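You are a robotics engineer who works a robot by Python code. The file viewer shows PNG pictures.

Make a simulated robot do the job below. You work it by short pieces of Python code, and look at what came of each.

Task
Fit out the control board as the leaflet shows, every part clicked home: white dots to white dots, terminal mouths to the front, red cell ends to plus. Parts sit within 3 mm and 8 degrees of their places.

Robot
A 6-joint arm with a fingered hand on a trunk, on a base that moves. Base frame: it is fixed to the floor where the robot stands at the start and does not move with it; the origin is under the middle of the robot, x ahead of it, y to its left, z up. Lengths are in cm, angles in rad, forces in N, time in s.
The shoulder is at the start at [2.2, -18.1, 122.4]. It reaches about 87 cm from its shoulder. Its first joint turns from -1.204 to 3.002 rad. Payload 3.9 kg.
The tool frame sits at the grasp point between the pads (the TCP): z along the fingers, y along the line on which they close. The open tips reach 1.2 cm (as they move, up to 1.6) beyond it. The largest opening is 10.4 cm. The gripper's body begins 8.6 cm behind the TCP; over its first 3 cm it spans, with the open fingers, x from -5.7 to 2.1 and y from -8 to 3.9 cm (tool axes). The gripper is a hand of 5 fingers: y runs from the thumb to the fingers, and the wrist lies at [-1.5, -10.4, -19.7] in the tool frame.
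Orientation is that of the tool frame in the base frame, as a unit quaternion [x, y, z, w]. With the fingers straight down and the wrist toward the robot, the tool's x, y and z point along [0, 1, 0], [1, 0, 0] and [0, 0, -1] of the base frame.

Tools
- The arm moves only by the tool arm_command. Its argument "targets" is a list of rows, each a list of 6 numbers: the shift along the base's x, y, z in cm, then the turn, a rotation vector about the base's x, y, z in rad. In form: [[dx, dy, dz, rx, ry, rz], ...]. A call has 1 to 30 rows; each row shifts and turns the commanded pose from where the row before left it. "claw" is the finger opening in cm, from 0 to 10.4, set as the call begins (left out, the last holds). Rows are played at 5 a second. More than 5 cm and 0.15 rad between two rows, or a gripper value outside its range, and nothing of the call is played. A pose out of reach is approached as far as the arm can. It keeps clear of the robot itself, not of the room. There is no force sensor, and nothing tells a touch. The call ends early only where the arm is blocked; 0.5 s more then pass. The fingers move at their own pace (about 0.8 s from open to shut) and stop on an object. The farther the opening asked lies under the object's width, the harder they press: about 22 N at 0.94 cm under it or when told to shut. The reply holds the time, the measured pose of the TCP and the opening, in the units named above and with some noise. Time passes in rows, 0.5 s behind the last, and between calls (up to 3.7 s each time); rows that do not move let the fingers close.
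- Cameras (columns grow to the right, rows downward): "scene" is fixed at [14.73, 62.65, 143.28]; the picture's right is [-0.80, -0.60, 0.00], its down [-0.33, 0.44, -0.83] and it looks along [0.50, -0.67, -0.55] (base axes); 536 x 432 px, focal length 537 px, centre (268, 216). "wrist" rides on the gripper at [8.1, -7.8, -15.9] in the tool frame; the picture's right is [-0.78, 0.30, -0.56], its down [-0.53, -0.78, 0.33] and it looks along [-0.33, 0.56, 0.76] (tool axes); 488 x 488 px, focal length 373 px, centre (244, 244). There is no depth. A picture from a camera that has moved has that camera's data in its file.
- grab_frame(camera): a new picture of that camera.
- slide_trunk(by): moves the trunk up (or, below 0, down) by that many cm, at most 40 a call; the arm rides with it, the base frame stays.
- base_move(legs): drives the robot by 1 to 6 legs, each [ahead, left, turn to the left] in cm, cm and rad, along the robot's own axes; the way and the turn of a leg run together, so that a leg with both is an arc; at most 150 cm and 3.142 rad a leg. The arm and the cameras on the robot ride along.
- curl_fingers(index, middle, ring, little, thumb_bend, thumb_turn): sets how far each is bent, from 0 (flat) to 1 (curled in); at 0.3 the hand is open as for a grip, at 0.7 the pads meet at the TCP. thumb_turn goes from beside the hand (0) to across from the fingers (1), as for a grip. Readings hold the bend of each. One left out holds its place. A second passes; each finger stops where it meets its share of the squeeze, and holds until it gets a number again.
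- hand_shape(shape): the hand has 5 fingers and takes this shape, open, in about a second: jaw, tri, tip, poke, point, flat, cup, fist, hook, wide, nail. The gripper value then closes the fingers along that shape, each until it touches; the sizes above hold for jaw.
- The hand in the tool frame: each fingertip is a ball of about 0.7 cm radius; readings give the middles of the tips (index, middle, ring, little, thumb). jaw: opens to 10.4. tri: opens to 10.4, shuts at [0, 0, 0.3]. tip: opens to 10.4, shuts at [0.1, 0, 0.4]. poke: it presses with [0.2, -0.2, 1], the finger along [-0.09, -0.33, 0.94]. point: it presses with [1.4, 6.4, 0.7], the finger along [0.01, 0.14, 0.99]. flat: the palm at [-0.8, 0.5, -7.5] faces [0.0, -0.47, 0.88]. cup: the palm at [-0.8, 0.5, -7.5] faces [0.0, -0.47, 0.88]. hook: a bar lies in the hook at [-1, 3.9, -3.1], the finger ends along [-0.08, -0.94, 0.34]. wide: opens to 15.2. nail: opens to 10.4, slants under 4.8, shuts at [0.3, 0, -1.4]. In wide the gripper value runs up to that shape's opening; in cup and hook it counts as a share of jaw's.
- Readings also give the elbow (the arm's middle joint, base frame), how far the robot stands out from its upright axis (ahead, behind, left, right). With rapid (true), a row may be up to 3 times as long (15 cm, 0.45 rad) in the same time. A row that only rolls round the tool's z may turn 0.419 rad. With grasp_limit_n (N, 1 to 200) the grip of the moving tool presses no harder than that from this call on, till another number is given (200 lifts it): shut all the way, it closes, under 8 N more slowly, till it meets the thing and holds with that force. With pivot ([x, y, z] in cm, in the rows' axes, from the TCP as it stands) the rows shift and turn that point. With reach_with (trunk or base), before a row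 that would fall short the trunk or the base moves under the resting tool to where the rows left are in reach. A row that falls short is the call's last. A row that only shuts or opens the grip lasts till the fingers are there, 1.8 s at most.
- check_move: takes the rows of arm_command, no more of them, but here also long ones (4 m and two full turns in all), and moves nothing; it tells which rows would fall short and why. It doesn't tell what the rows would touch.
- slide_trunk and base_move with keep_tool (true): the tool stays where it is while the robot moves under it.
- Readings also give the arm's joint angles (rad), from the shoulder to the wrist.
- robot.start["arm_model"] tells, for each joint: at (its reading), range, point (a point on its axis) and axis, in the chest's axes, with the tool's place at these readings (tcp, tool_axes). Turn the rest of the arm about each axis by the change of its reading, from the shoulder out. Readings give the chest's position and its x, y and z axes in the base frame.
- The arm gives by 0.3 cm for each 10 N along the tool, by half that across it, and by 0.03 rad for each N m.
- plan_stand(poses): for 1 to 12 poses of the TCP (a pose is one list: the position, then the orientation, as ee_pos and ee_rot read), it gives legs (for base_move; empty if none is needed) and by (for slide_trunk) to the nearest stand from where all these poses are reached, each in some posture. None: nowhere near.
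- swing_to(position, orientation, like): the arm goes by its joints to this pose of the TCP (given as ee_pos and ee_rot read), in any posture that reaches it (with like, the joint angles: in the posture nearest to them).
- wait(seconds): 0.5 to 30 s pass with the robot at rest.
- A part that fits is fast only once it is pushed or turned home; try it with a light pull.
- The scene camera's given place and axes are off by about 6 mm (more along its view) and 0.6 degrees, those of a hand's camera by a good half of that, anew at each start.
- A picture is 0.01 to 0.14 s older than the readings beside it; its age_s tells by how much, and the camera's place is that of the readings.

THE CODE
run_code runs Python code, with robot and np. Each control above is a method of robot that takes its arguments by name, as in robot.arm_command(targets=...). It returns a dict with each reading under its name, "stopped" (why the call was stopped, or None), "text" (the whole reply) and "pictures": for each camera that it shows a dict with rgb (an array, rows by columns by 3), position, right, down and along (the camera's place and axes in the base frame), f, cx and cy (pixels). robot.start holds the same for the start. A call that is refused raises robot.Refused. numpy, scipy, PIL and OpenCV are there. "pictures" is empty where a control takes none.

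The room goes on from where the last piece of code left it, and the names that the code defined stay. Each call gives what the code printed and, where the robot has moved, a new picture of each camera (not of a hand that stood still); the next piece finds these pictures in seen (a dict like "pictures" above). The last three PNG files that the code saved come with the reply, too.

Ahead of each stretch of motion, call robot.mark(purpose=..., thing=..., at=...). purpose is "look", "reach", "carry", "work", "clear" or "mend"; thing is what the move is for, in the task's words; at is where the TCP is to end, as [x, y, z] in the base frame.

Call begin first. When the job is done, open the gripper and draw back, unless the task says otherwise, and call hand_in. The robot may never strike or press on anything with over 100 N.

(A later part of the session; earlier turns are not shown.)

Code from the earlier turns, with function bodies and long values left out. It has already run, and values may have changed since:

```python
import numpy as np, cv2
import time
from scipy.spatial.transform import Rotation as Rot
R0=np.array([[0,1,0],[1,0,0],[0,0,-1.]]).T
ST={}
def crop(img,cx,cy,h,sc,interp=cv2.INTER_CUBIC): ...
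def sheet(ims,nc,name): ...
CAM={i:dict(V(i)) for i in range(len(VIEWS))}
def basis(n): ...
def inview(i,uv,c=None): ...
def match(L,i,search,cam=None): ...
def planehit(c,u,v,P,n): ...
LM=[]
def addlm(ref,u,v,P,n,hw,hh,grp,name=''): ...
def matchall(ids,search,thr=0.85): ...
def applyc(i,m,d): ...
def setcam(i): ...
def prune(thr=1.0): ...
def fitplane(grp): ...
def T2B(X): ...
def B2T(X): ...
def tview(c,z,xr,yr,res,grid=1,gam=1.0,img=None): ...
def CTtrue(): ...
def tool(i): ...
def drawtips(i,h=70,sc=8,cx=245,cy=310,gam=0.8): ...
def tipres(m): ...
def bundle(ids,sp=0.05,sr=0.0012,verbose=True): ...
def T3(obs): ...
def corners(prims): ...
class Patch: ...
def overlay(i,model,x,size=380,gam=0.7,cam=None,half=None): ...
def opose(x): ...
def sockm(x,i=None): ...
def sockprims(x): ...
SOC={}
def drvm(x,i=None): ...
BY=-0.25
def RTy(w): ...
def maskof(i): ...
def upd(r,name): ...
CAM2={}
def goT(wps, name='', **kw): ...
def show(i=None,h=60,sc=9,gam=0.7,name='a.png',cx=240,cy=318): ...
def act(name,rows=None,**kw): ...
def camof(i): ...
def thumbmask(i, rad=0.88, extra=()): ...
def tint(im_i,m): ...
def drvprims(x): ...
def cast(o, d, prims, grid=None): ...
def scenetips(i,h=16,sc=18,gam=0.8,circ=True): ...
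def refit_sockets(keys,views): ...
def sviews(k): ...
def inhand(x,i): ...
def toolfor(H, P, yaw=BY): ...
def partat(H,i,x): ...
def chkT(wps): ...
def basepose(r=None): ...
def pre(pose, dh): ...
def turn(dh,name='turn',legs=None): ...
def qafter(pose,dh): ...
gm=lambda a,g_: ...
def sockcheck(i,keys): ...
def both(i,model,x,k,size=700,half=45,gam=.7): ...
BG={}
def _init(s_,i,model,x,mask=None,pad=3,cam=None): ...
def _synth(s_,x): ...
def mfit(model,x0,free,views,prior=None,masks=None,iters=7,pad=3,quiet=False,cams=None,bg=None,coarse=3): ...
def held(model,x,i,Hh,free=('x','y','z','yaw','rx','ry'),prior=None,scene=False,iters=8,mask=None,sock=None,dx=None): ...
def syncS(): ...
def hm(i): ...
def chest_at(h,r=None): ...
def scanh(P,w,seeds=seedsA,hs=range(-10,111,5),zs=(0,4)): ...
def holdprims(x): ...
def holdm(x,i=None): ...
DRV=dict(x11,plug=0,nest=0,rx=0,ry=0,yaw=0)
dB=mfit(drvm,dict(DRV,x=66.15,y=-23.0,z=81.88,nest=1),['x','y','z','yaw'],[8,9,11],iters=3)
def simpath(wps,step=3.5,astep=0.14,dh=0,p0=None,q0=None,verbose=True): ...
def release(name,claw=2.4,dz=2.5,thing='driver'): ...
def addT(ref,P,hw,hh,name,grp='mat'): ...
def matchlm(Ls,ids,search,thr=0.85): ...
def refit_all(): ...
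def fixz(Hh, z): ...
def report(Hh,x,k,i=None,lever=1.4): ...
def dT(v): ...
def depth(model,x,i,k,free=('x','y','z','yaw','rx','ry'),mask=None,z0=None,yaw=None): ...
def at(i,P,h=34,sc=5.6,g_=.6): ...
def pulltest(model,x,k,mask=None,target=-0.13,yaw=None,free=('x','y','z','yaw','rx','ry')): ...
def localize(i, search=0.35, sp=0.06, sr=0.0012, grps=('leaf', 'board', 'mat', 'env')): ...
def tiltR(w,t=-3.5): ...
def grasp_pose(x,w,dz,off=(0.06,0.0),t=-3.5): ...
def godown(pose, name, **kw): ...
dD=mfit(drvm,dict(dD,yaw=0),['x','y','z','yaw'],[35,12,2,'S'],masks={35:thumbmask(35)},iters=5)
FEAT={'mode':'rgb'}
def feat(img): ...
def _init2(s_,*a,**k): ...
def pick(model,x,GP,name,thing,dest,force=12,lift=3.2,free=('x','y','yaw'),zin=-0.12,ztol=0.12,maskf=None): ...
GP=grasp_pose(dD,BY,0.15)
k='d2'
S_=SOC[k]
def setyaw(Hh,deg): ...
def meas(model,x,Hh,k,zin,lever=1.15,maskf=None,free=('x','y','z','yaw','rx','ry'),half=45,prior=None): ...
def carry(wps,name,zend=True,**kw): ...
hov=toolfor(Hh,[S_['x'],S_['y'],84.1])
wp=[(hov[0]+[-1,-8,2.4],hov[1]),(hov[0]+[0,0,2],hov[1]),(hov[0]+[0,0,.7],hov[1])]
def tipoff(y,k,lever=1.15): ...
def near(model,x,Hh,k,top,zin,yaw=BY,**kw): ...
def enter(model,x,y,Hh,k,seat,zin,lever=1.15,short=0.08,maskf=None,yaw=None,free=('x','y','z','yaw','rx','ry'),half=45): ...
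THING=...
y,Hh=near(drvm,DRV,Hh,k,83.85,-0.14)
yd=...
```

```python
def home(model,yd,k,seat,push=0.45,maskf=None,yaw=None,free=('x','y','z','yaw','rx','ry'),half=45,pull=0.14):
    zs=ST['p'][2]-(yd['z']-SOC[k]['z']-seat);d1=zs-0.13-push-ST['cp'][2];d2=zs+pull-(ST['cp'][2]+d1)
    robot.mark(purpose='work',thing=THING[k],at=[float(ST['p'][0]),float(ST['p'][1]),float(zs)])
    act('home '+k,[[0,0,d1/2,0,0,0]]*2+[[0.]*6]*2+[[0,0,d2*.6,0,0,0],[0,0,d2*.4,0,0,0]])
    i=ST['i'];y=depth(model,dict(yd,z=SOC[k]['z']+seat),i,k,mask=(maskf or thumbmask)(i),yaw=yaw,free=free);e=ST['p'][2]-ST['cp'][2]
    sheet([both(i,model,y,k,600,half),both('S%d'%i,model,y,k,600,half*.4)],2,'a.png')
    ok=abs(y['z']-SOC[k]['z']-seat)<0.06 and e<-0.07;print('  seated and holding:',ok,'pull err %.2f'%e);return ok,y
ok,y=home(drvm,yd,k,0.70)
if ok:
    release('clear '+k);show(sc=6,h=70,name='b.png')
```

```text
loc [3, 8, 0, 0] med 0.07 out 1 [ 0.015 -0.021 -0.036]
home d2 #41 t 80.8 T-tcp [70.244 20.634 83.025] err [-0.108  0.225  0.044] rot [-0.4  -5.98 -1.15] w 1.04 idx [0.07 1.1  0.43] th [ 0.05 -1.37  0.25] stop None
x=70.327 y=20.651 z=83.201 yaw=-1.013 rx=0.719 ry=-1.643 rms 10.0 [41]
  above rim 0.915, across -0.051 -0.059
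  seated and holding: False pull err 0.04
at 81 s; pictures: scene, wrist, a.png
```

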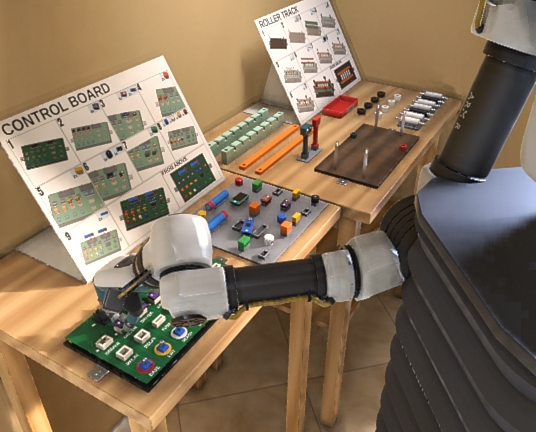

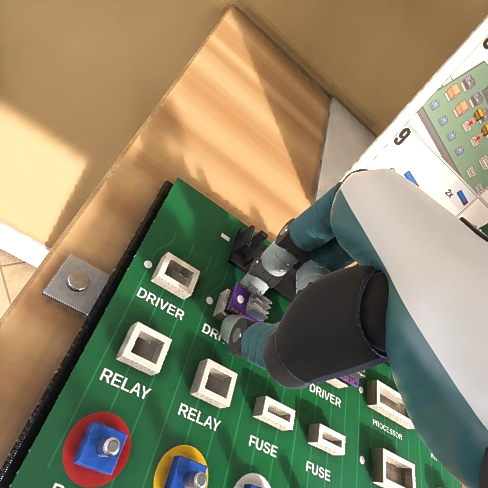

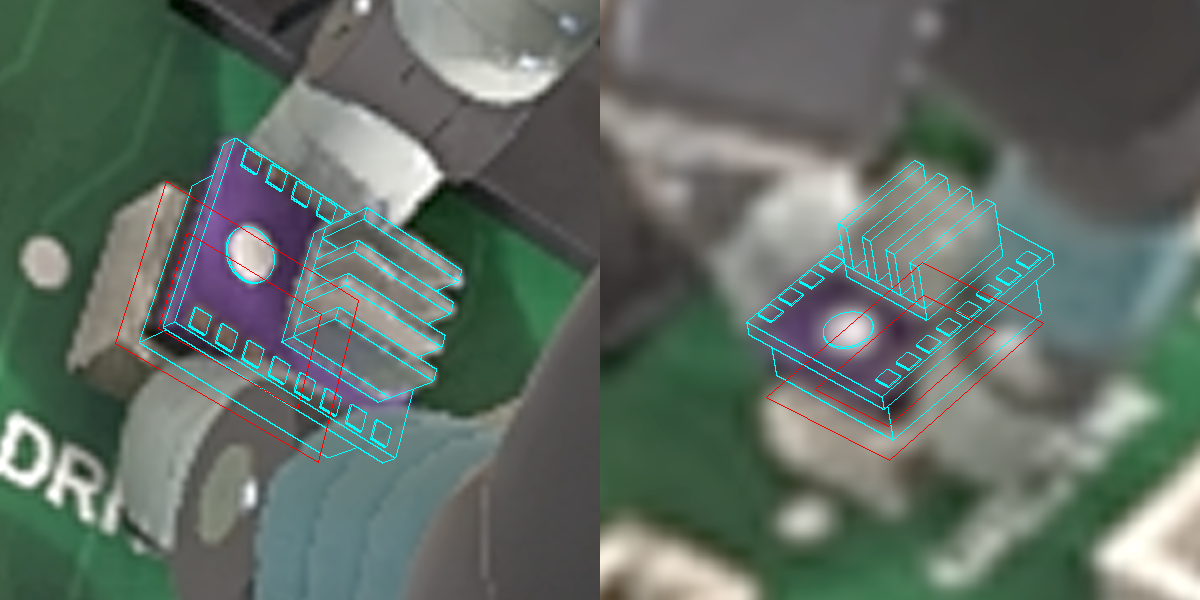

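```python
robot.mark(purpose='mend',thing='driver',at=T2B([70.28,20.68,82.8]).tolist())
act('push d2',[dT([0.05,0.05,-0.25]),dT([0,0,-0.25]),dT([0,0,-0.3])])
i=ST['i'];yd=depth(drvm,y,i,k,z0=83.05)
P2=[SOC['d2']['x'],SOC['d2']['y'],82.6]
sheet([at(40,P2),at(41,P2),at(i,P2),at('S40',P2,13,14.6),at('S41',P2,13,14.6),at('S%d'%i,P2,13,14.6)],3,'a.png')
```

```text
loc [2, 8, 0, 0] med 0.05 out 2 [0.026 0.003 0.018]
push d2 #42 t 81.7 T-tcp [70.261 20.723 82.913] err [-0.14   0.265  0.732] rot [-0.31 -6.21 -1.14] w 1.06 idx [0.08 1.01 0.42] th [ 0.06 -1.25  0.23] stop None
x=70.210 y=20.840 z=83.283 yaw=-0.550 rx=-1.327 ry=-1.331 rms 9.2 [42]
  above rim 0.759, across -0.008 -0.010
at 82 s; pictures: scene, wrist, a.png
```

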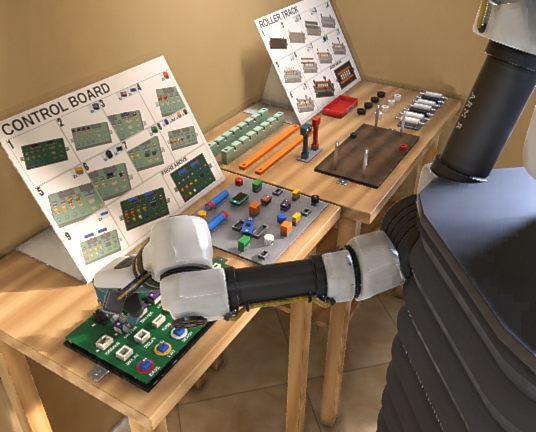

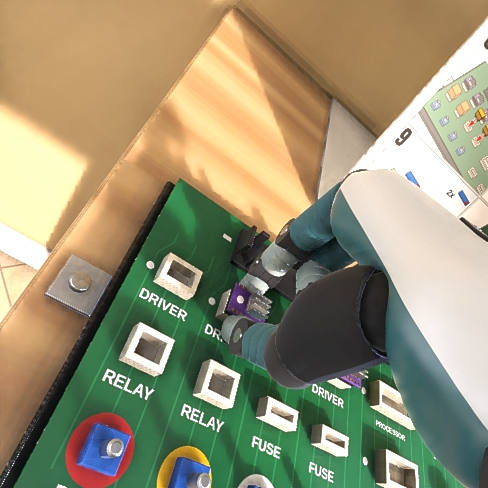

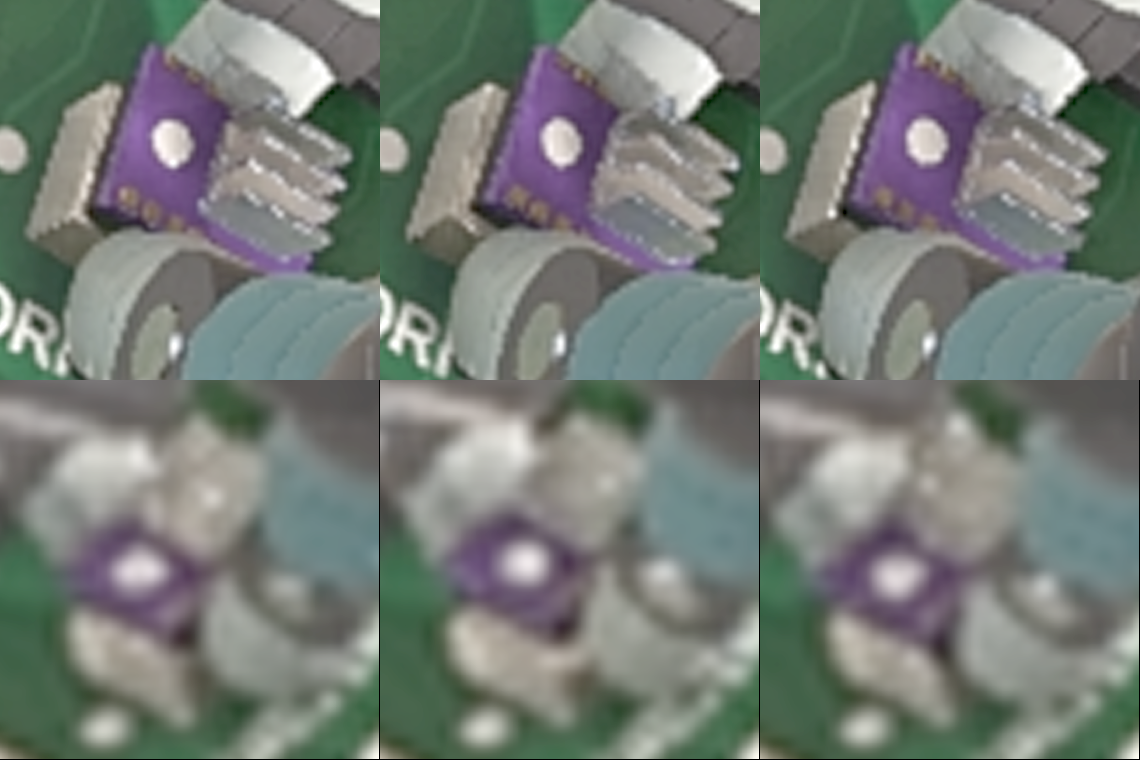

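```python
robot.arm_command(targets=[[0,0,0.6,0,0,0]]);ST['cp']=ST['cp']+[0,0,.6]
act('regrip open',[[0.]*6,[0,0,0.58,0,0,0]],claw=2.1)
i=ST['i'];yd=depth(drvm,yd,i,k,z0=83.05);print(inhand(yd,i))
sheet([at(42,P2),at(i,P2),at('S42',P2,13,14.6),at('S%d'%i,P2,13,14.6)],2,'a.png')
```

```text
loc [3, 8, 0, 0] med 0.08 out 2 [-0.047  0.046  0.071]
regrip open #43 t 83.8 T-tcp [70.296 20.685 83.535] err [-0.105  0.227  0.173] rot [-0.23 -6.09 -1.16] w 2.1 idx [-0.04  1.81  0.4 ] th [ 0.23 -1.9   0.28] stop None
x=70.252 y=20.780 z=83.179 yaw=-0.580 rx=-3.057 ry=-0.011 rms 10.2 [43]
  above rim 0.727, across -0.020 -0.023
(array([ 0.024, -0.012,  0.489]), array([[ 0.01 ,  0.999,  0.05 ],
       [ 0.994, -0.016,  0.105],
       [ 0.106,  0.049, -0.993]]))
at 84 s; pictures: scene, wrist, a.png
```

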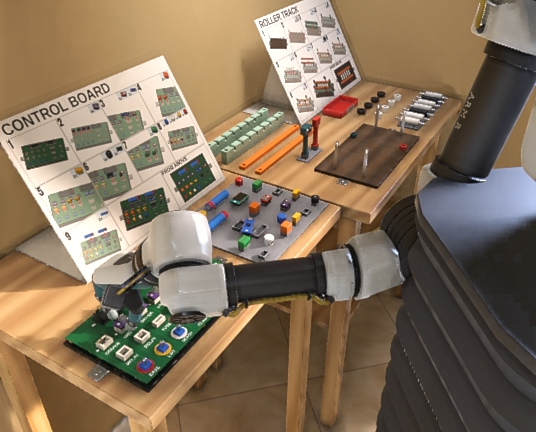

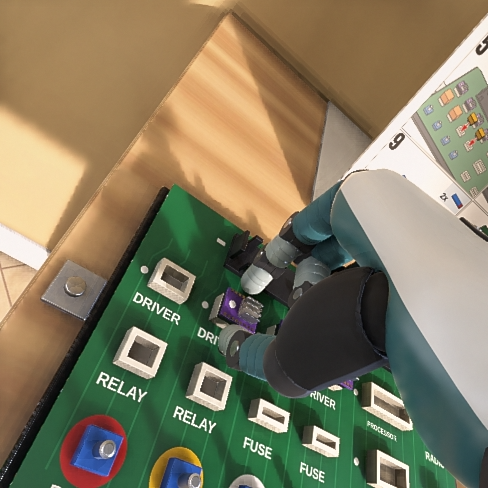

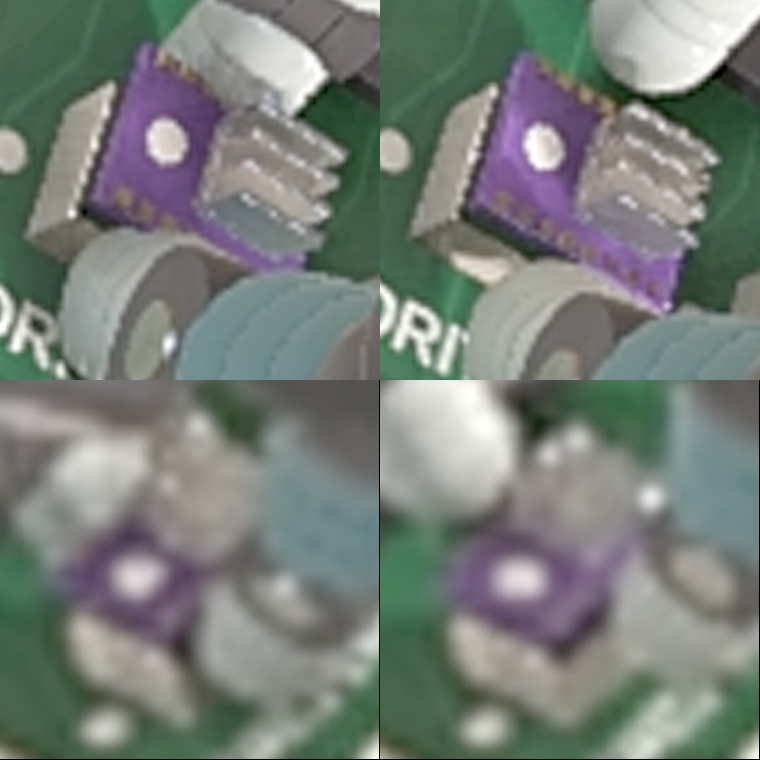

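```python
act('push d2',[[0.]*6,[0,0,-0.3,0,0,0],[0,0,-0.32,0,0,0]],claw=0.0,grasp_limit_n=12)
i=ST['i'];yd=depth(drvm,yd,i,k,z0=83.03);print(inhand(yd,i)[0])
a=at(i,P2)
ok=pulltest(drvm,yd,k,target=-0.1);print(ok)
sheet([a,at(ST['i'],P2)],2,'a.png')
```

```text
loc [3, 7, 0, 0] med 0.09 out 1 [ 0.006 -0.019  0.004]
push d2 #44 t 85.2 T-tcp [70.321 20.703 83.563] err [-0.08   0.244  0.822] rot [-0.04 -6.64 -1.09] w 1.27 idx [0.1  1.22 0.44] th [-0.07 -1.52  0.17] stop None
x=70.266 y=20.815 z=83.198 yaw=-0.073 rx=-1.191 ry=0.347 rms 10.0 [44]
  above rim 0.733, across 0.004 0.005
[ 0.032 -0.02   0.512]
  loc [3, 8, 0, 0] med 0.07 out 1 [ 0.064 -0.048  0.028]
pull d2 #45 t 86.1 T-tcp [70.22  20.731 83.99 ] err [-0.181  0.272  0.226] rot [-0.21 -6.09 -1.13] w 0.99 idx [0.03 0.88 0.39] th [ 0.03 -0.96  0.23] stop None
x=70.290 y=20.819 z=83.198 yaw=0.469 rx=-2.234 ry=0.778 rms 10.4 [45]
  above rim 0.747, across 0.016 0.018
  tcp rose 0.43, part rose 0.01
False
at 86 s; pictures: scene, wrist, a.png
```

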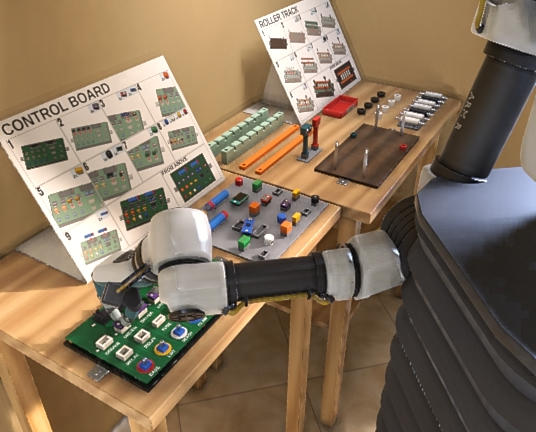

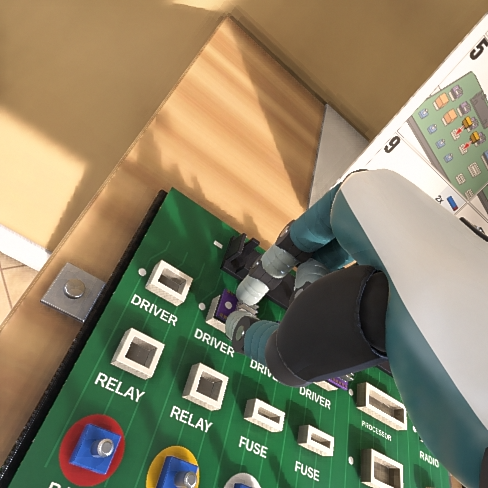

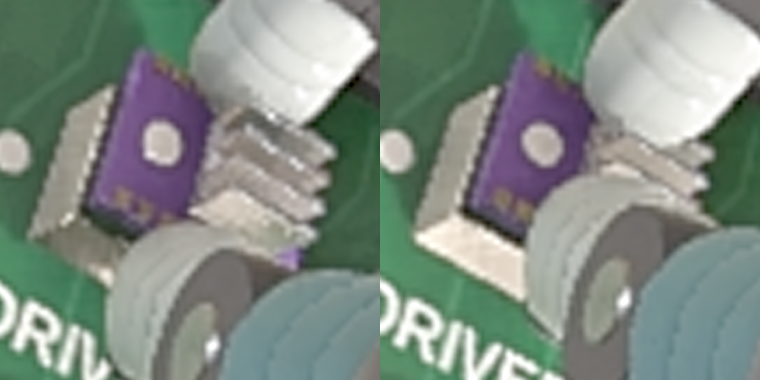

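```python
act('pull d2',[[0,0,0.4,0,0,0]])
i=ST['i'];y=depth(drvm,yd,i,k,z0=83.03)
sheet([at(45,P2),at(i,P2),at('S45',P2,13,14.6),at('S%d'%i,P2,13,14.6)],2,'a.png')
```

```text
loc [3, 8, 0, 0] med 0.06 out 2 [0.031 0.003 0.065]
pull d2 #46 t 86.7 T-tcp [70.253 20.665 84.107] err [-0.148  0.206 -0.056] rot [-0.26 -5.96 -1.12] w 0.61 idx [0.03 0.88 0.39] th [ 0.13 -0.99  0.15] stop None
x=70.468 y=20.687 z=82.938 yaw=1.397 rx=-2.050 ry=-1.264 rms 10.9 [46]
  above rim 0.756, across 0.026 0.031
at 87 s; pictures: scene, wrist, a.png
```

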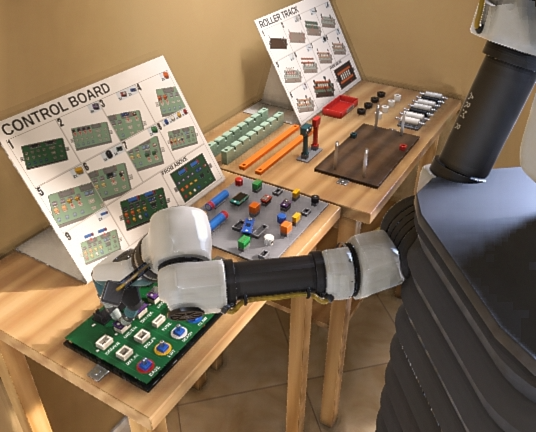

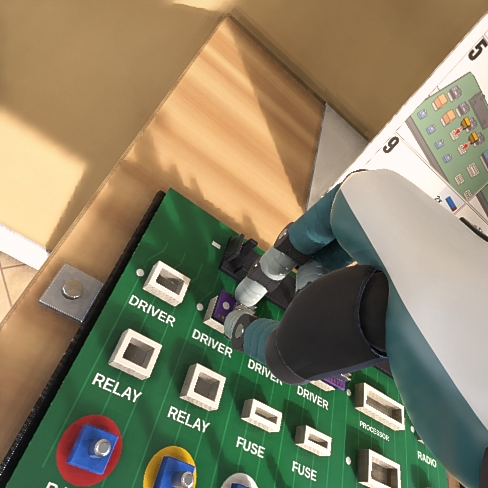

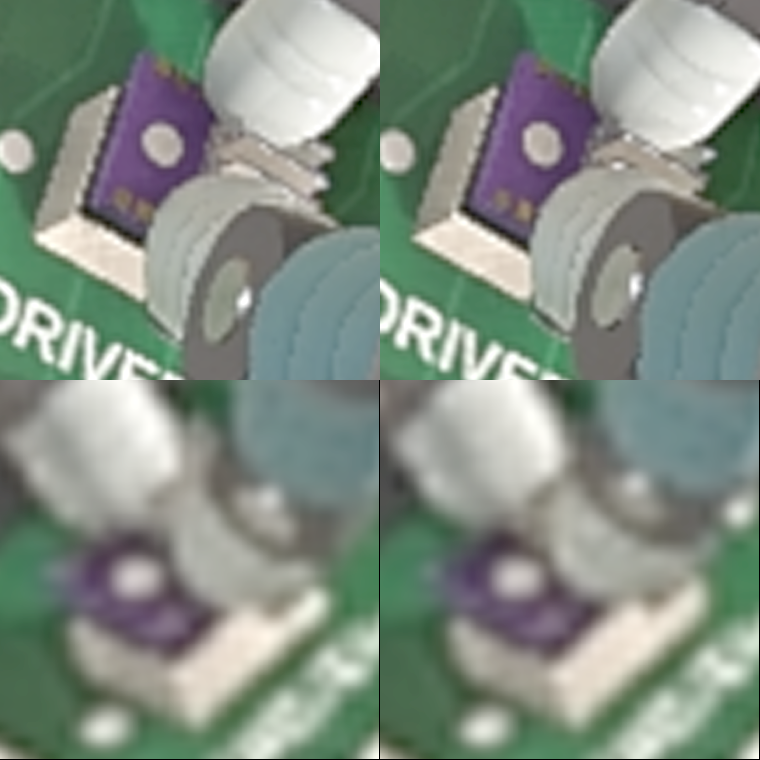

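```python
release('clear d2',claw=2.6,dz=2.6)
i=ST['i'];depth(drvm,yd,i,k,z0=83.03,mask=maskof(i));sockcheck(i,['d1','r2','r1'])
dB=mfit(drvm,dict(dB,z=81.92),['x','y','z','yaw'],[8,9,11,20,21,22],iters=3,masks={j:thumbmask(j) for j in(20,21,22)})
GP=grasp_pose(dB,BY,0.30,t=-2.5)
robot.mark(purpose='reach',thing='driver',at=T2B(GP[0]).tolist())
turn(np.radians(-20))
wp=[(GP[0]+[0.5,4,4.0],GP[1]),(GP[0]+[0,0,3.6],GP[1]),(GP[0]+[0,0,2.2],GP[1])];simpath(wp)
goT(wp,'over dB',claw=2.8)
i=ST['i'];y=mfit(drvm,dB,['x','y','yaw'],[i],masks={i:thumbmask(i)},iters=4)
show(sc=6,h=70)
```

```text
loc [4, 10, 0, 0] med 0.06 out 1 [0.025 0.001 0.047]
clear d2 #47 t 88.5 T-tcp [70.15  20.726 86.958] err [-0.251  0.267  0.195] rot [-0.2  -6.13 -1.14] w 2.37 idx [-0.05  1.97  0.39] th [ 0.01 -2.16  0.35] stop None
x=70.307 y=20.804 z=83.183 yaw=0.607 rx=-0.488 ry=-1.401 rms 10.1 [47]
  above rim 0.741, across 0.016 0.019
d1 model 70.376 24.528: x=70.379 y=24.520 rms 7.0 [47]
r2 model 66.358 20.749: x=66.363 y=20.740 rms 6.1 [47]
r1 model 66.379 24.558: x=66.384 y=24.544 rms 6.3 [47]
x=66.048 y=-23.082 z=81.925 yaw=-0.112 rms 9.6 [8, 9, 11, 20, 21, 22]
  loc [67, 4, 0, 0] med 0.04 out 0 [ 0.048 -0.038  0.005]
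turn #48 t 90.1 T-tcp [70.392  0.515 86.921] err [-0.295  0.111  0.158] rot [ -1.24  -6.02 -21.49] w 2.37 idx [-0.05  1.97  0.39] th [ 0.01 -2.16  0.35] stop None
  base [13.08, 11.77, 0.433]
rows 9 sig 0.32 lim 0.31 body 0.01 maxstep 0.14 end [-0.268  0.72   1.653  0.346 -0.745  0.578]
  loc [21, 0, 4, 0] med 0.08 out 0 [-0.005  0.002  0.028]
over dB #49 t 92.5 T-tcp [ 66.087 -23.125  84.541] err [-0.102  0.355  0.31 ] rot [ 0.14 -2.65 -0.23] w 2.53 idx [0.09 2.12 0.46] th [ 0.01 -2.19  0.37] stop None
x=66.028 y=-23.090 yaw=-0.038 rms 7.2 [49]
at 92 s; pictures: scene, wrist, a.png
```

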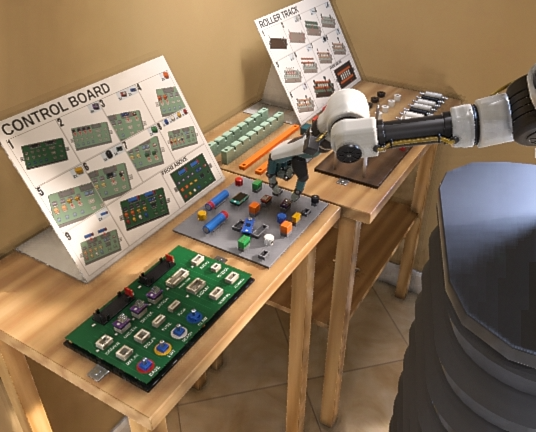

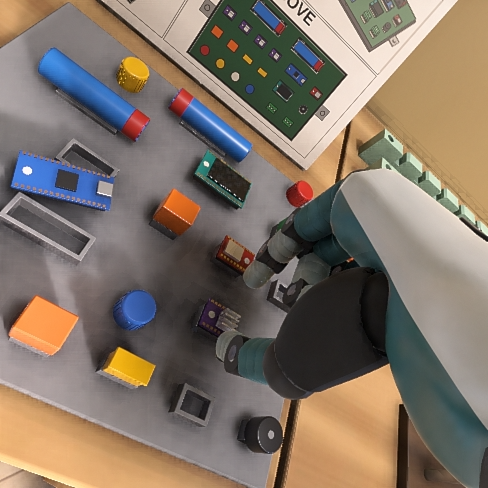

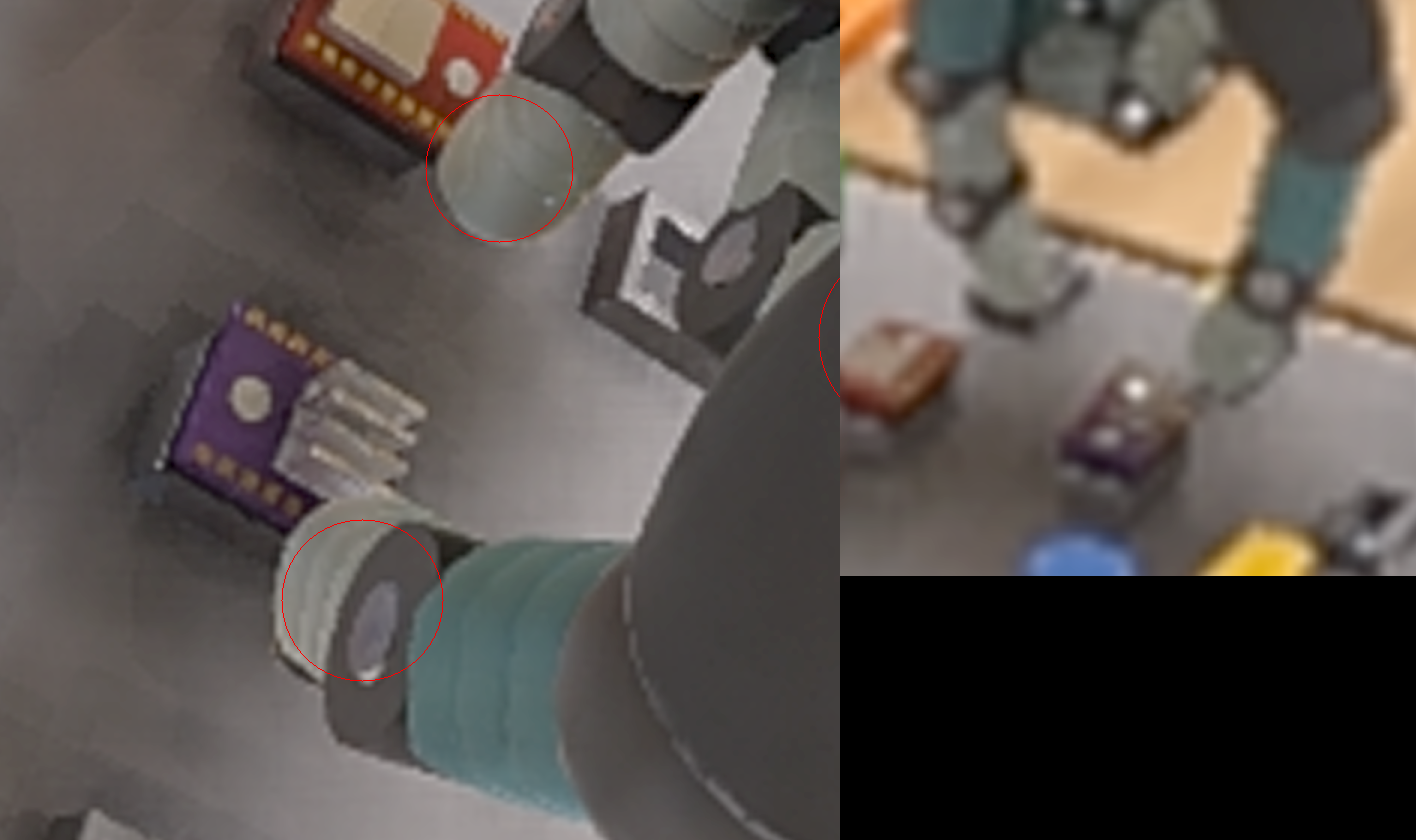

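```python
def godown(pose,name,**kw): return goT([pose],name,**kw)
for L in LM:
    if L['name']=='dB':L['gone']=True
k='d1';S_=SOC[k]
GP=grasp_pose(dB,BY,0.28,t=-2.5)
Hh=pick(drvm,dB,GP,'dB','driver',[S_['x'],S_['y'],83],force=11,zin=0.1,ztol=0.08)
```

```text
loc [14, 0, 3, 0] med 0.06 out 0 [-0.089 -0.016 -0.013]
at dB #50 t 93.3 T-tcp [ 66.021 -23.098  82.2  ] err [-0.129  0.399  0.305] rot [-0.08 -2.15 -0.17] w 2.53 idx [0.09 2.12 0.46] th [ 0.01 -2.19  0.37] stop None
x=66.027 y=-23.102 yaw=-0.446 rms 8.0 [50]
  grasp error in tool axes [-0.064  0.008 -0.005]
  loc [23, 0, 3, 0] med 0.08 out 0 [-0.045  0.02   0.015]
lift dB #51 t 95.4 T-tcp [ 66.051 -23.102  85.334] err [-0.099  0.395  0.238] rot [-0.08 -2.29 -0.22] w 1.28 idx [0.12 1.17 0.42] th [ 0.03 -1.38  0.18] stop None
x=66.147 y=-23.073 z=85.219 yaw=1.134 rx=10.785 ry=5.854 rms 9.2 [51]
  in hand [0.029 0.091 0.119] [10.798  8.244  0.59 ]
at 95 s; pictures: scene, wrist, a.png
```

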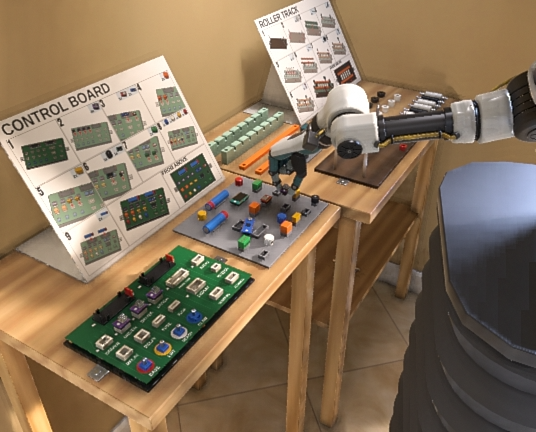

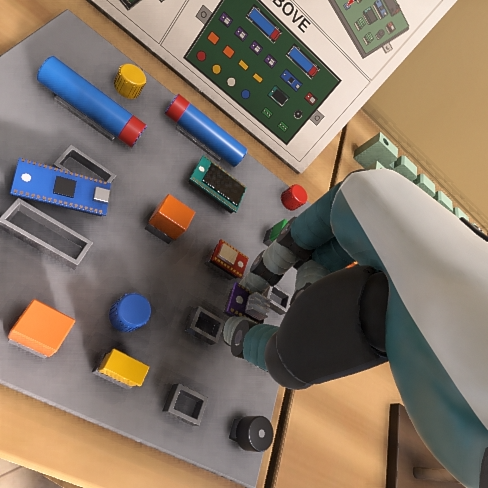

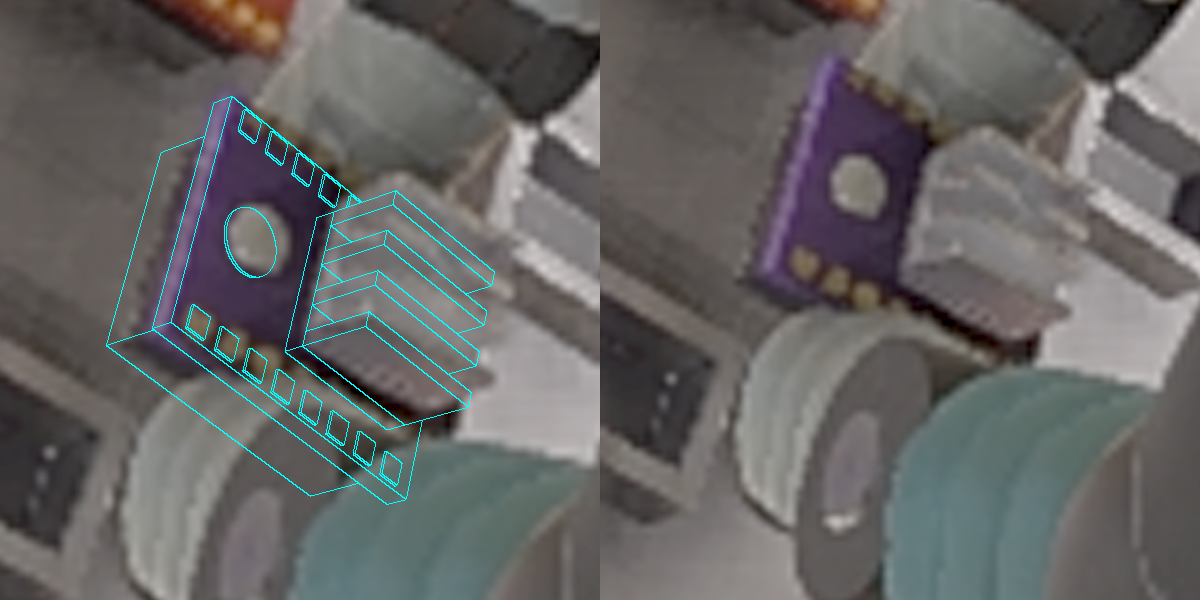

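```python
def multifit(model,x0,i,mask,starts,free=('x','y','z','yaw','rx','ry'),bg=None,prior=None,pad=3,iters=6):
    out=[]
    for st in starts:
        x=dict(x0)
        for k_,v_ in st.items():x[k_]=x[k_]+v_
        out.append(mfit(model,x,list(free),[i],masks={i:mask},prior=prior or {'z':0.04},iters=iters,bg=bg,quiet=True,pad=pad))
    BG['objs']=bg or [];P=Patch(i,model,min(out,key=lambda y:y['rms']),mask,pad+2)
    for y in out:
        e=np.linalg.norm(P.synth(y),axis=1);y['cost']=np.log1p((e/15)**2).mean()
    out.sort(key=lambda y:y['cost'])
    for y in out[:4]:print('   ',' '.join('%s=%.3f'%(k_,y[k_]) for k_ in free),'cost %.3f'%y['cost'])
    return out[0]
i=ST['i'];x0=partat((np.array([0.,0.12,0.05]),R0.T@Rot.from_rotvec([0,np.radians(6),0]).as_matrix()),i,DRV)
t0=time.time()
y=multifit(drvm,x0,i,thumbmask(i),[{},dict(ry=6),dict(yaw=6),dict(yaw=6,ry=6,x=.1),dict(rx=4,y=-.1),dict(x=.1,y=-.1,ry=4,yaw=3)]);print(time.time()-t0)
Hh=inhand(y,i);print(Hh[0],np.degrees(Rot.from_matrix(R0@Hh[1]).as_rotvec()))
sheet([overlay(i,drvm,y,600,.6,half=36),overlay('S%d'%i,drvm,y,600,.6,half=14,cam=CAM2['S%d'%i])],2,'a.png')
```

```text
x=66.250 y=-23.162 z=85.288 yaw=1.890 rx=1.121 ry=2.073 cost 0.670
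    x=66.264 y=-23.172 z=85.267 yaw=2.276 rx=1.605 ry=1.519 cost 0.674
    x=66.259 y=-23.165 z=85.277 yaw=2.529 rx=1.941 ry=1.197 cost 0.674
    x=66.242 y=-23.157 z=85.300 yaw=2.348 rx=2.852 ry=3.333 cost 0.681
9.267395496368408
[-0.06   0.196  0.054] [1.199 4.378 2.07 ]
at 95 s; pictures: a.png
```

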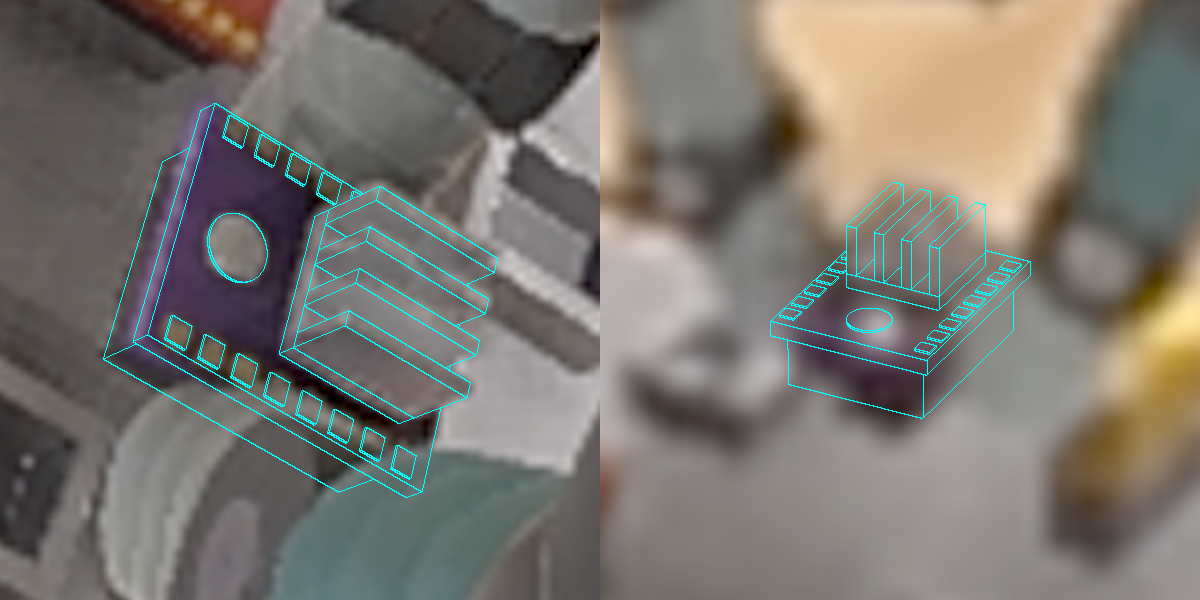

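```python
Hh=setyaw(fixz(Hh,-0.03),0.5)
dh=np.radians(30);hov=toolfor(Hh,[S_['x'],S_['y'],86.3])
print(qafter(hov,dh),qafter(toolfor(Hh,[S_['x'],S_['y'],82.8]),dh))
pp=pre(hov,dh);wp=[(B2T(ST['p'])+[1,3,1.2],ST['R']),pp];print(pp[0]);simpath(wp)
goT(wp,'carry dB');turn(dh)
def meas(model,x,Hh,k,zin,lever=1.15,maskf=None,free=('x','y','z','yaw','rx','ry'),half=45,zp=0.15,starts=None):
    i=ST['i'];x0=partat(Hh,i,x)
    y=multifit(model,x0,i,(maskf or thumbmask)(i),starts or [{},dict(yaw=-2.5,x=.04),dict(yaw=2,y=-.04,ry=1.5)],free=free,bg=[(sockm,SOC[k])] if 'a' in SOC[k] else None,prior={'z':zp})
    Hn=inhand(y,i);print('  in hand',Hn[0],np.degrees(Rot.from_matrix(R0@Hn[1]).as_rotvec()))
    Hn=fixz(Hn,zin) if zin is not None else Hn;y=report(Hn,x,k,lever=lever)
    sheet([both(i,model,y,k,600,half),both('S%d'%i,model,y,k,600,half*.4)],2,'a.png');return y,Hn
y,Hh=meas(drvm,DRV,Hh,k,None)
```

```text
(array([ 0.157,  0.025,  1.487, -0.558, -1.202,  0.947]), 'body margin 0.11', 'sig 0.42') (array([ 0.154,  0.025,  1.37 , -0.587, -1.101,  1.018]), 'body margin 0.11', 'sig 0.39')
[69.834 -5.351 86.258]
rows 7 sig 0.33 lim 0.43 body 0.11 maxstep 0.18 end [ 0.157  0.025  1.487 -0.558 -1.202  0.947]
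  loc [55, 3, 0, 0] med 0.08 out 0 [-0.026  0.053 -0.015]
carry dB #52 t 97.8 T-tcp [69.782 -5.498 86.322] err [-0.15   0.249  0.302] rot [ -2.46  -3.98 -30.52] w 1.28 idx [0.12 1.17 0.42] th [ 0.12 -1.27  0.17] stop None
  loc [2, 8, 0, 0] med 0.10 out 1 [ 0.044  0.036 -0.024]
turn #53 t 99.8 T-tcp [70.27  23.764 86.338] err [-0.162  0.328  0.318] rot [-1.42 -4.48 -1.16] w 1.17 idx [0.12 1.17 0.42] th [ 0.06 -1.32  0.31] stop None
  base [12.92, 11.42, 0.948]
    x=70.343 y=23.854 z=86.495 yaw=-0.694 rx=-1.422 ry=-1.115 cost 0.787
    x=70.402 y=23.804 z=86.404 yaw=-0.509 rx=-1.356 ry=-1.567 cost 0.792
    x=70.423 y=23.788 z=86.380 yaw=-0.426 rx=-1.301 ry=-1.870 cost 0.797
  in hand [ 0.087  0.083 -0.153] [-0.022  3.364  0.49 ]
  part at 70.343 23.854 86.495  tip off -0.011 -0.703  rx -1.4 ry -1.1 yaw -0.7
at 100 s; pictures: scene, wrist, a.png
```

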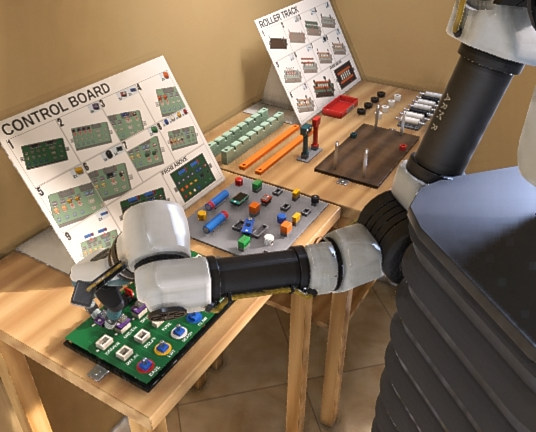

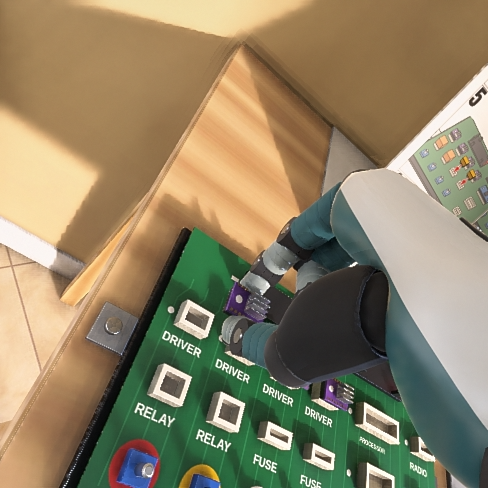

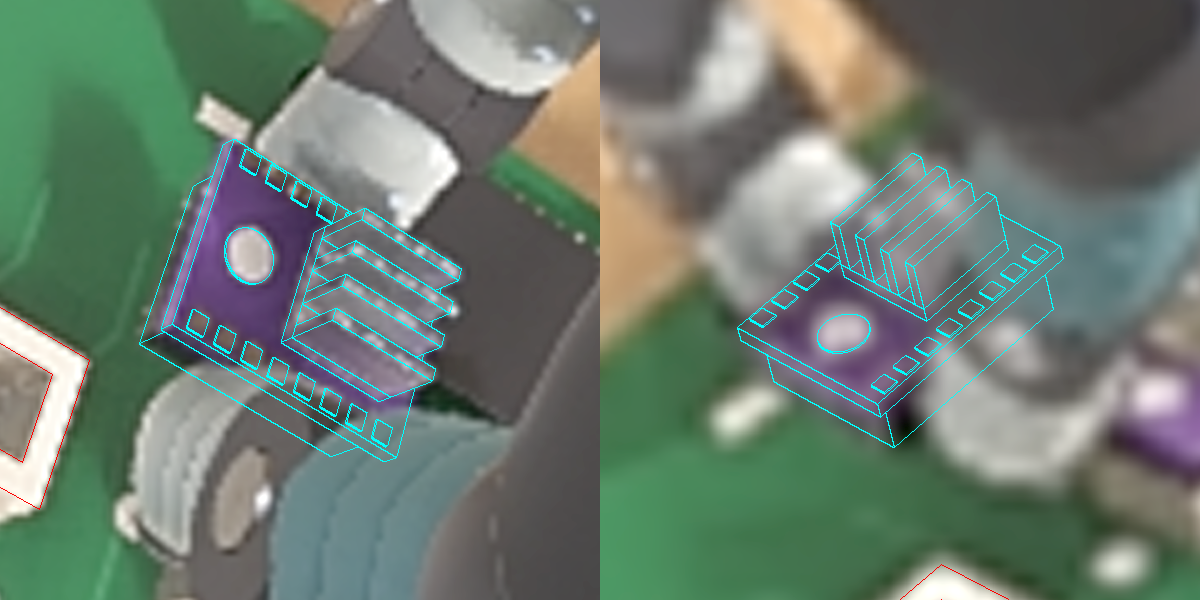

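```python
def near(model,x,Hh,k,top,zin,yaw=BY,**kw):
    P=toolfor(Hh,[SOC[k]['x'],SOC[k]['y'],top],yaw);d=B2T(ST['p'])[2]-P[0][2]
    goT(([(P[0]+[0,0,d*0.55],P[1])] if d>1.3 else [])+[P],'near '+k,step=1.0);ST['ez']=ST['p'][2]-ST['cp'][2]
    return meas(model,x,Hh,k,zin,**kw)
Hh=fixz(Hh,-0.07)
y,Hh=near(drvm,DRV,Hh,k,83.85,-0.07)
if np.abs(tipoff(y,k)).max()<0.13: yd=enter(drvm,DRV,y,Hh,k,0.71,-0.07)
```

```text
loc [0, 7, 0, 0] med 0.06 out 2 [0.024 0.035 0.041]
near d1 #54 t 101.6 T-tcp [70.211 24.666 83.826] err [-0.295  0.322  0.356] rot [ 0.26 -3.41 -0.74] w 1.17 idx [0.12 1.17 0.42] th [ 0.06 -1.32  0.31] stop None
    x=70.255 y=24.773 z=84.051 yaw=-0.077 rx=-0.147 ry=-0.022 cost 0.976
    x=70.306 y=24.729 z=83.973 yaw=-0.083 rx=-0.214 ry=-0.931 cost 0.984
    x=70.307 y=24.734 z=83.973 yaw=0.018 rx=-0.136 ry=-0.757 cost 0.984
  in hand [ 0.109  0.056 -0.221] [-0.409  3.387  0.665]
  part at 70.343 24.693 83.905  tip off -0.033 0.162  rx -0.1 ry -0.0 yaw -0.1
at 102 s; pictures: scene, wrist, a.png
```

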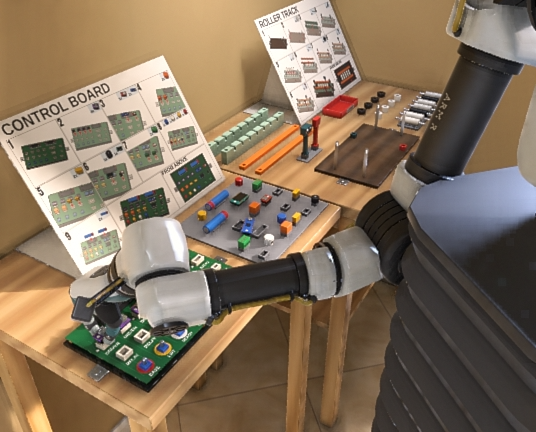

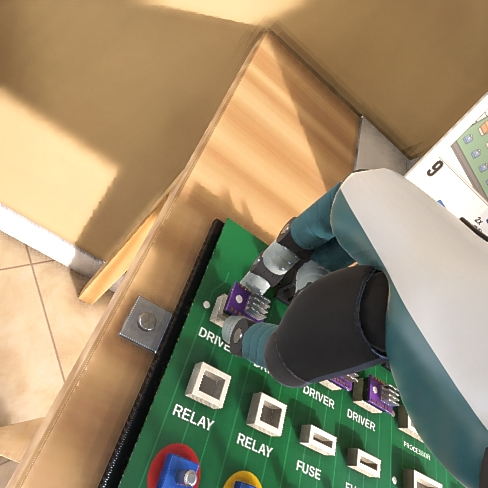

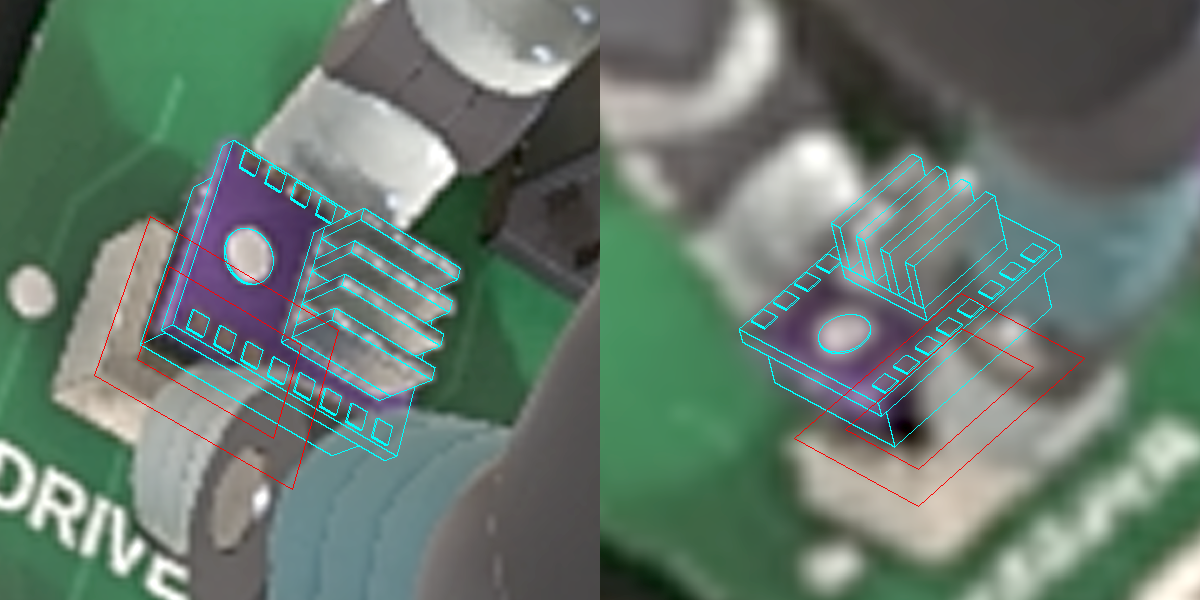

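```python
sockcheck(ST['i'],['r1','r2'])
Hh=fixz(Hh,-0.11);y=report(Hh,DRV,k,lever=1.15)
yd=enter(drvm,DRV,y,Hh,k,0.71,-0.11)
```

```text
r1 model 66.379 24.558: x=66.378 y=24.545 rms 5.7 [54]
r2 model 66.358 20.749: x=66.360 y=20.741 rms 6.3 [54]
  part at 70.320 24.714 83.943  tip off -0.056 0.183  rx -0.1 ry -0.0 yaw -0.1
  loc [0, 7, 0, 0] med 0.07 out 2 [0.009 0.008 0.073]
enter d1 #55 t 102.7 T-tcp [70.382 24.408 83.379] err [-0.18   0.247  0.739] rot [ 0.33 -3.59 -0.7 ] w 1.16 idx [0.03 1.08 0.4 ] th [ 0.06 -1.32  0.31] stop None
x=70.385 y=24.528 z=83.689 yaw=0.545 rx=-1.525 ry=-1.346 rms 9.6 [55]
  above rim 1.374, across 0.004 0.004
at 103 s; pictures: scene, wrist, a.png
```

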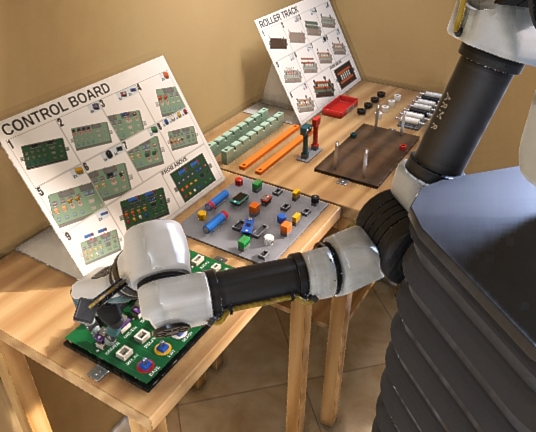

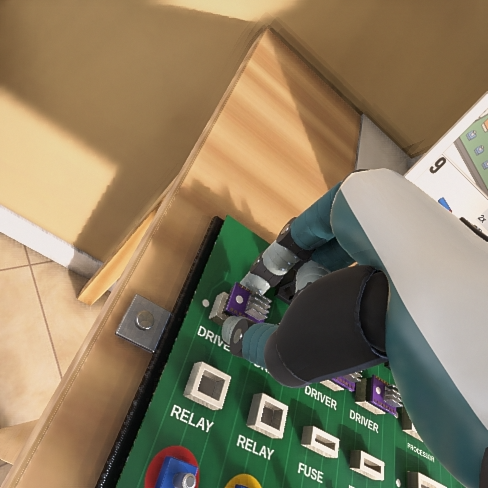

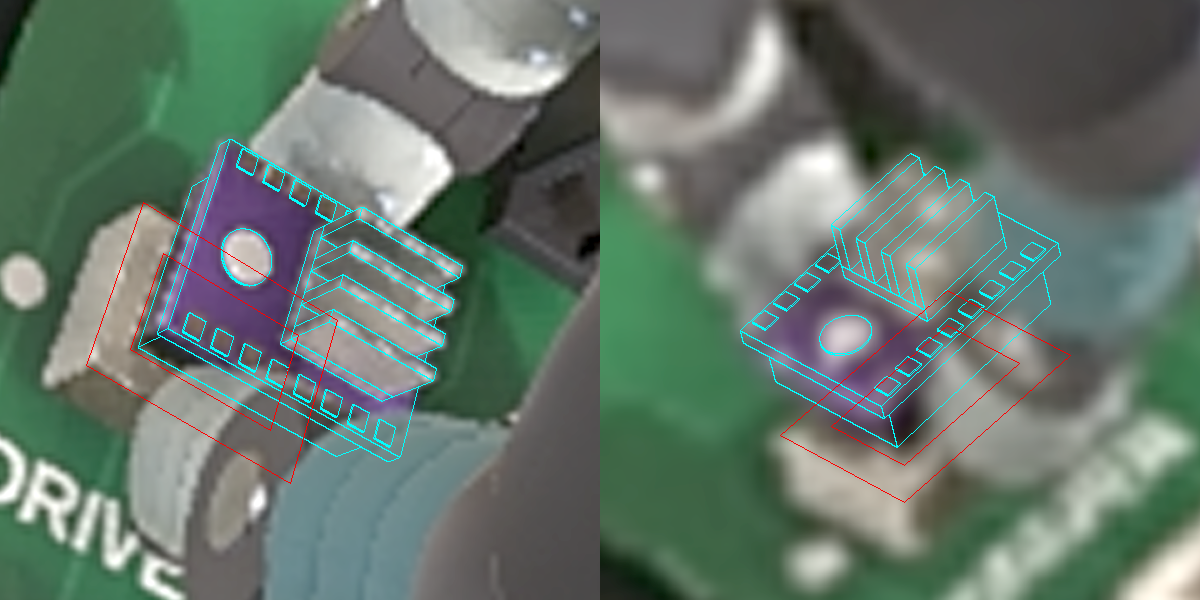

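```python
CMDLOG={}
_upd0=upd
def upd(r,name):
    _upd0(r,name);CMDLOG[ST['i']]=(ST['cp'].copy(),ST['cR'].copy());return r
CMDLOG[ST['i']]=(ST['cp'].copy(),ST['cR'].copy())
robot.mark(purpose='mend',thing='driver',at=T2B([70.28,24.48,82.9]).tolist())
act('slide d1',[dT([0,0,0.32]),dT([-0.075,0.06,0]),dT([0,0,-0.15]),dT([0,0,-0.15])])
i=ST['i'];yd=depth(drvm,partat(Hh,i,DRV),i,k);report(Hh,DRV,k,lever=1.15)
sheet([both(i,drvm,yd,k,600),both('S%d'%i,drvm,yd,k,600,half=18)],2,'a.png')
```

```text
loc [0, 7, 0, 0] med 0.08 out 2 [ 0.027 -0.064  0.057]
slide d1 #56 t 103.7 T-tcp [70.335 24.421 83.017] err [-0.152  0.201  0.357] rot [ 0.21 -3.41 -0.73] w 1.13 idx [0.03 1.08 0.4 ] th [ 0.06 -1.32  0.31] stop None
x=70.362 y=24.516 z=83.228 yaw=-0.090 rx=-0.813 ry=-0.538 rms 9.5 [56]
  above rim 0.903, across -0.012 -0.014
  part at 70.444 24.470 83.134  tip off 0.068 -0.062  rx -0.2 ry -0.0 yaw -0.1
at 104 s; pictures: scene, wrist, a.png
```

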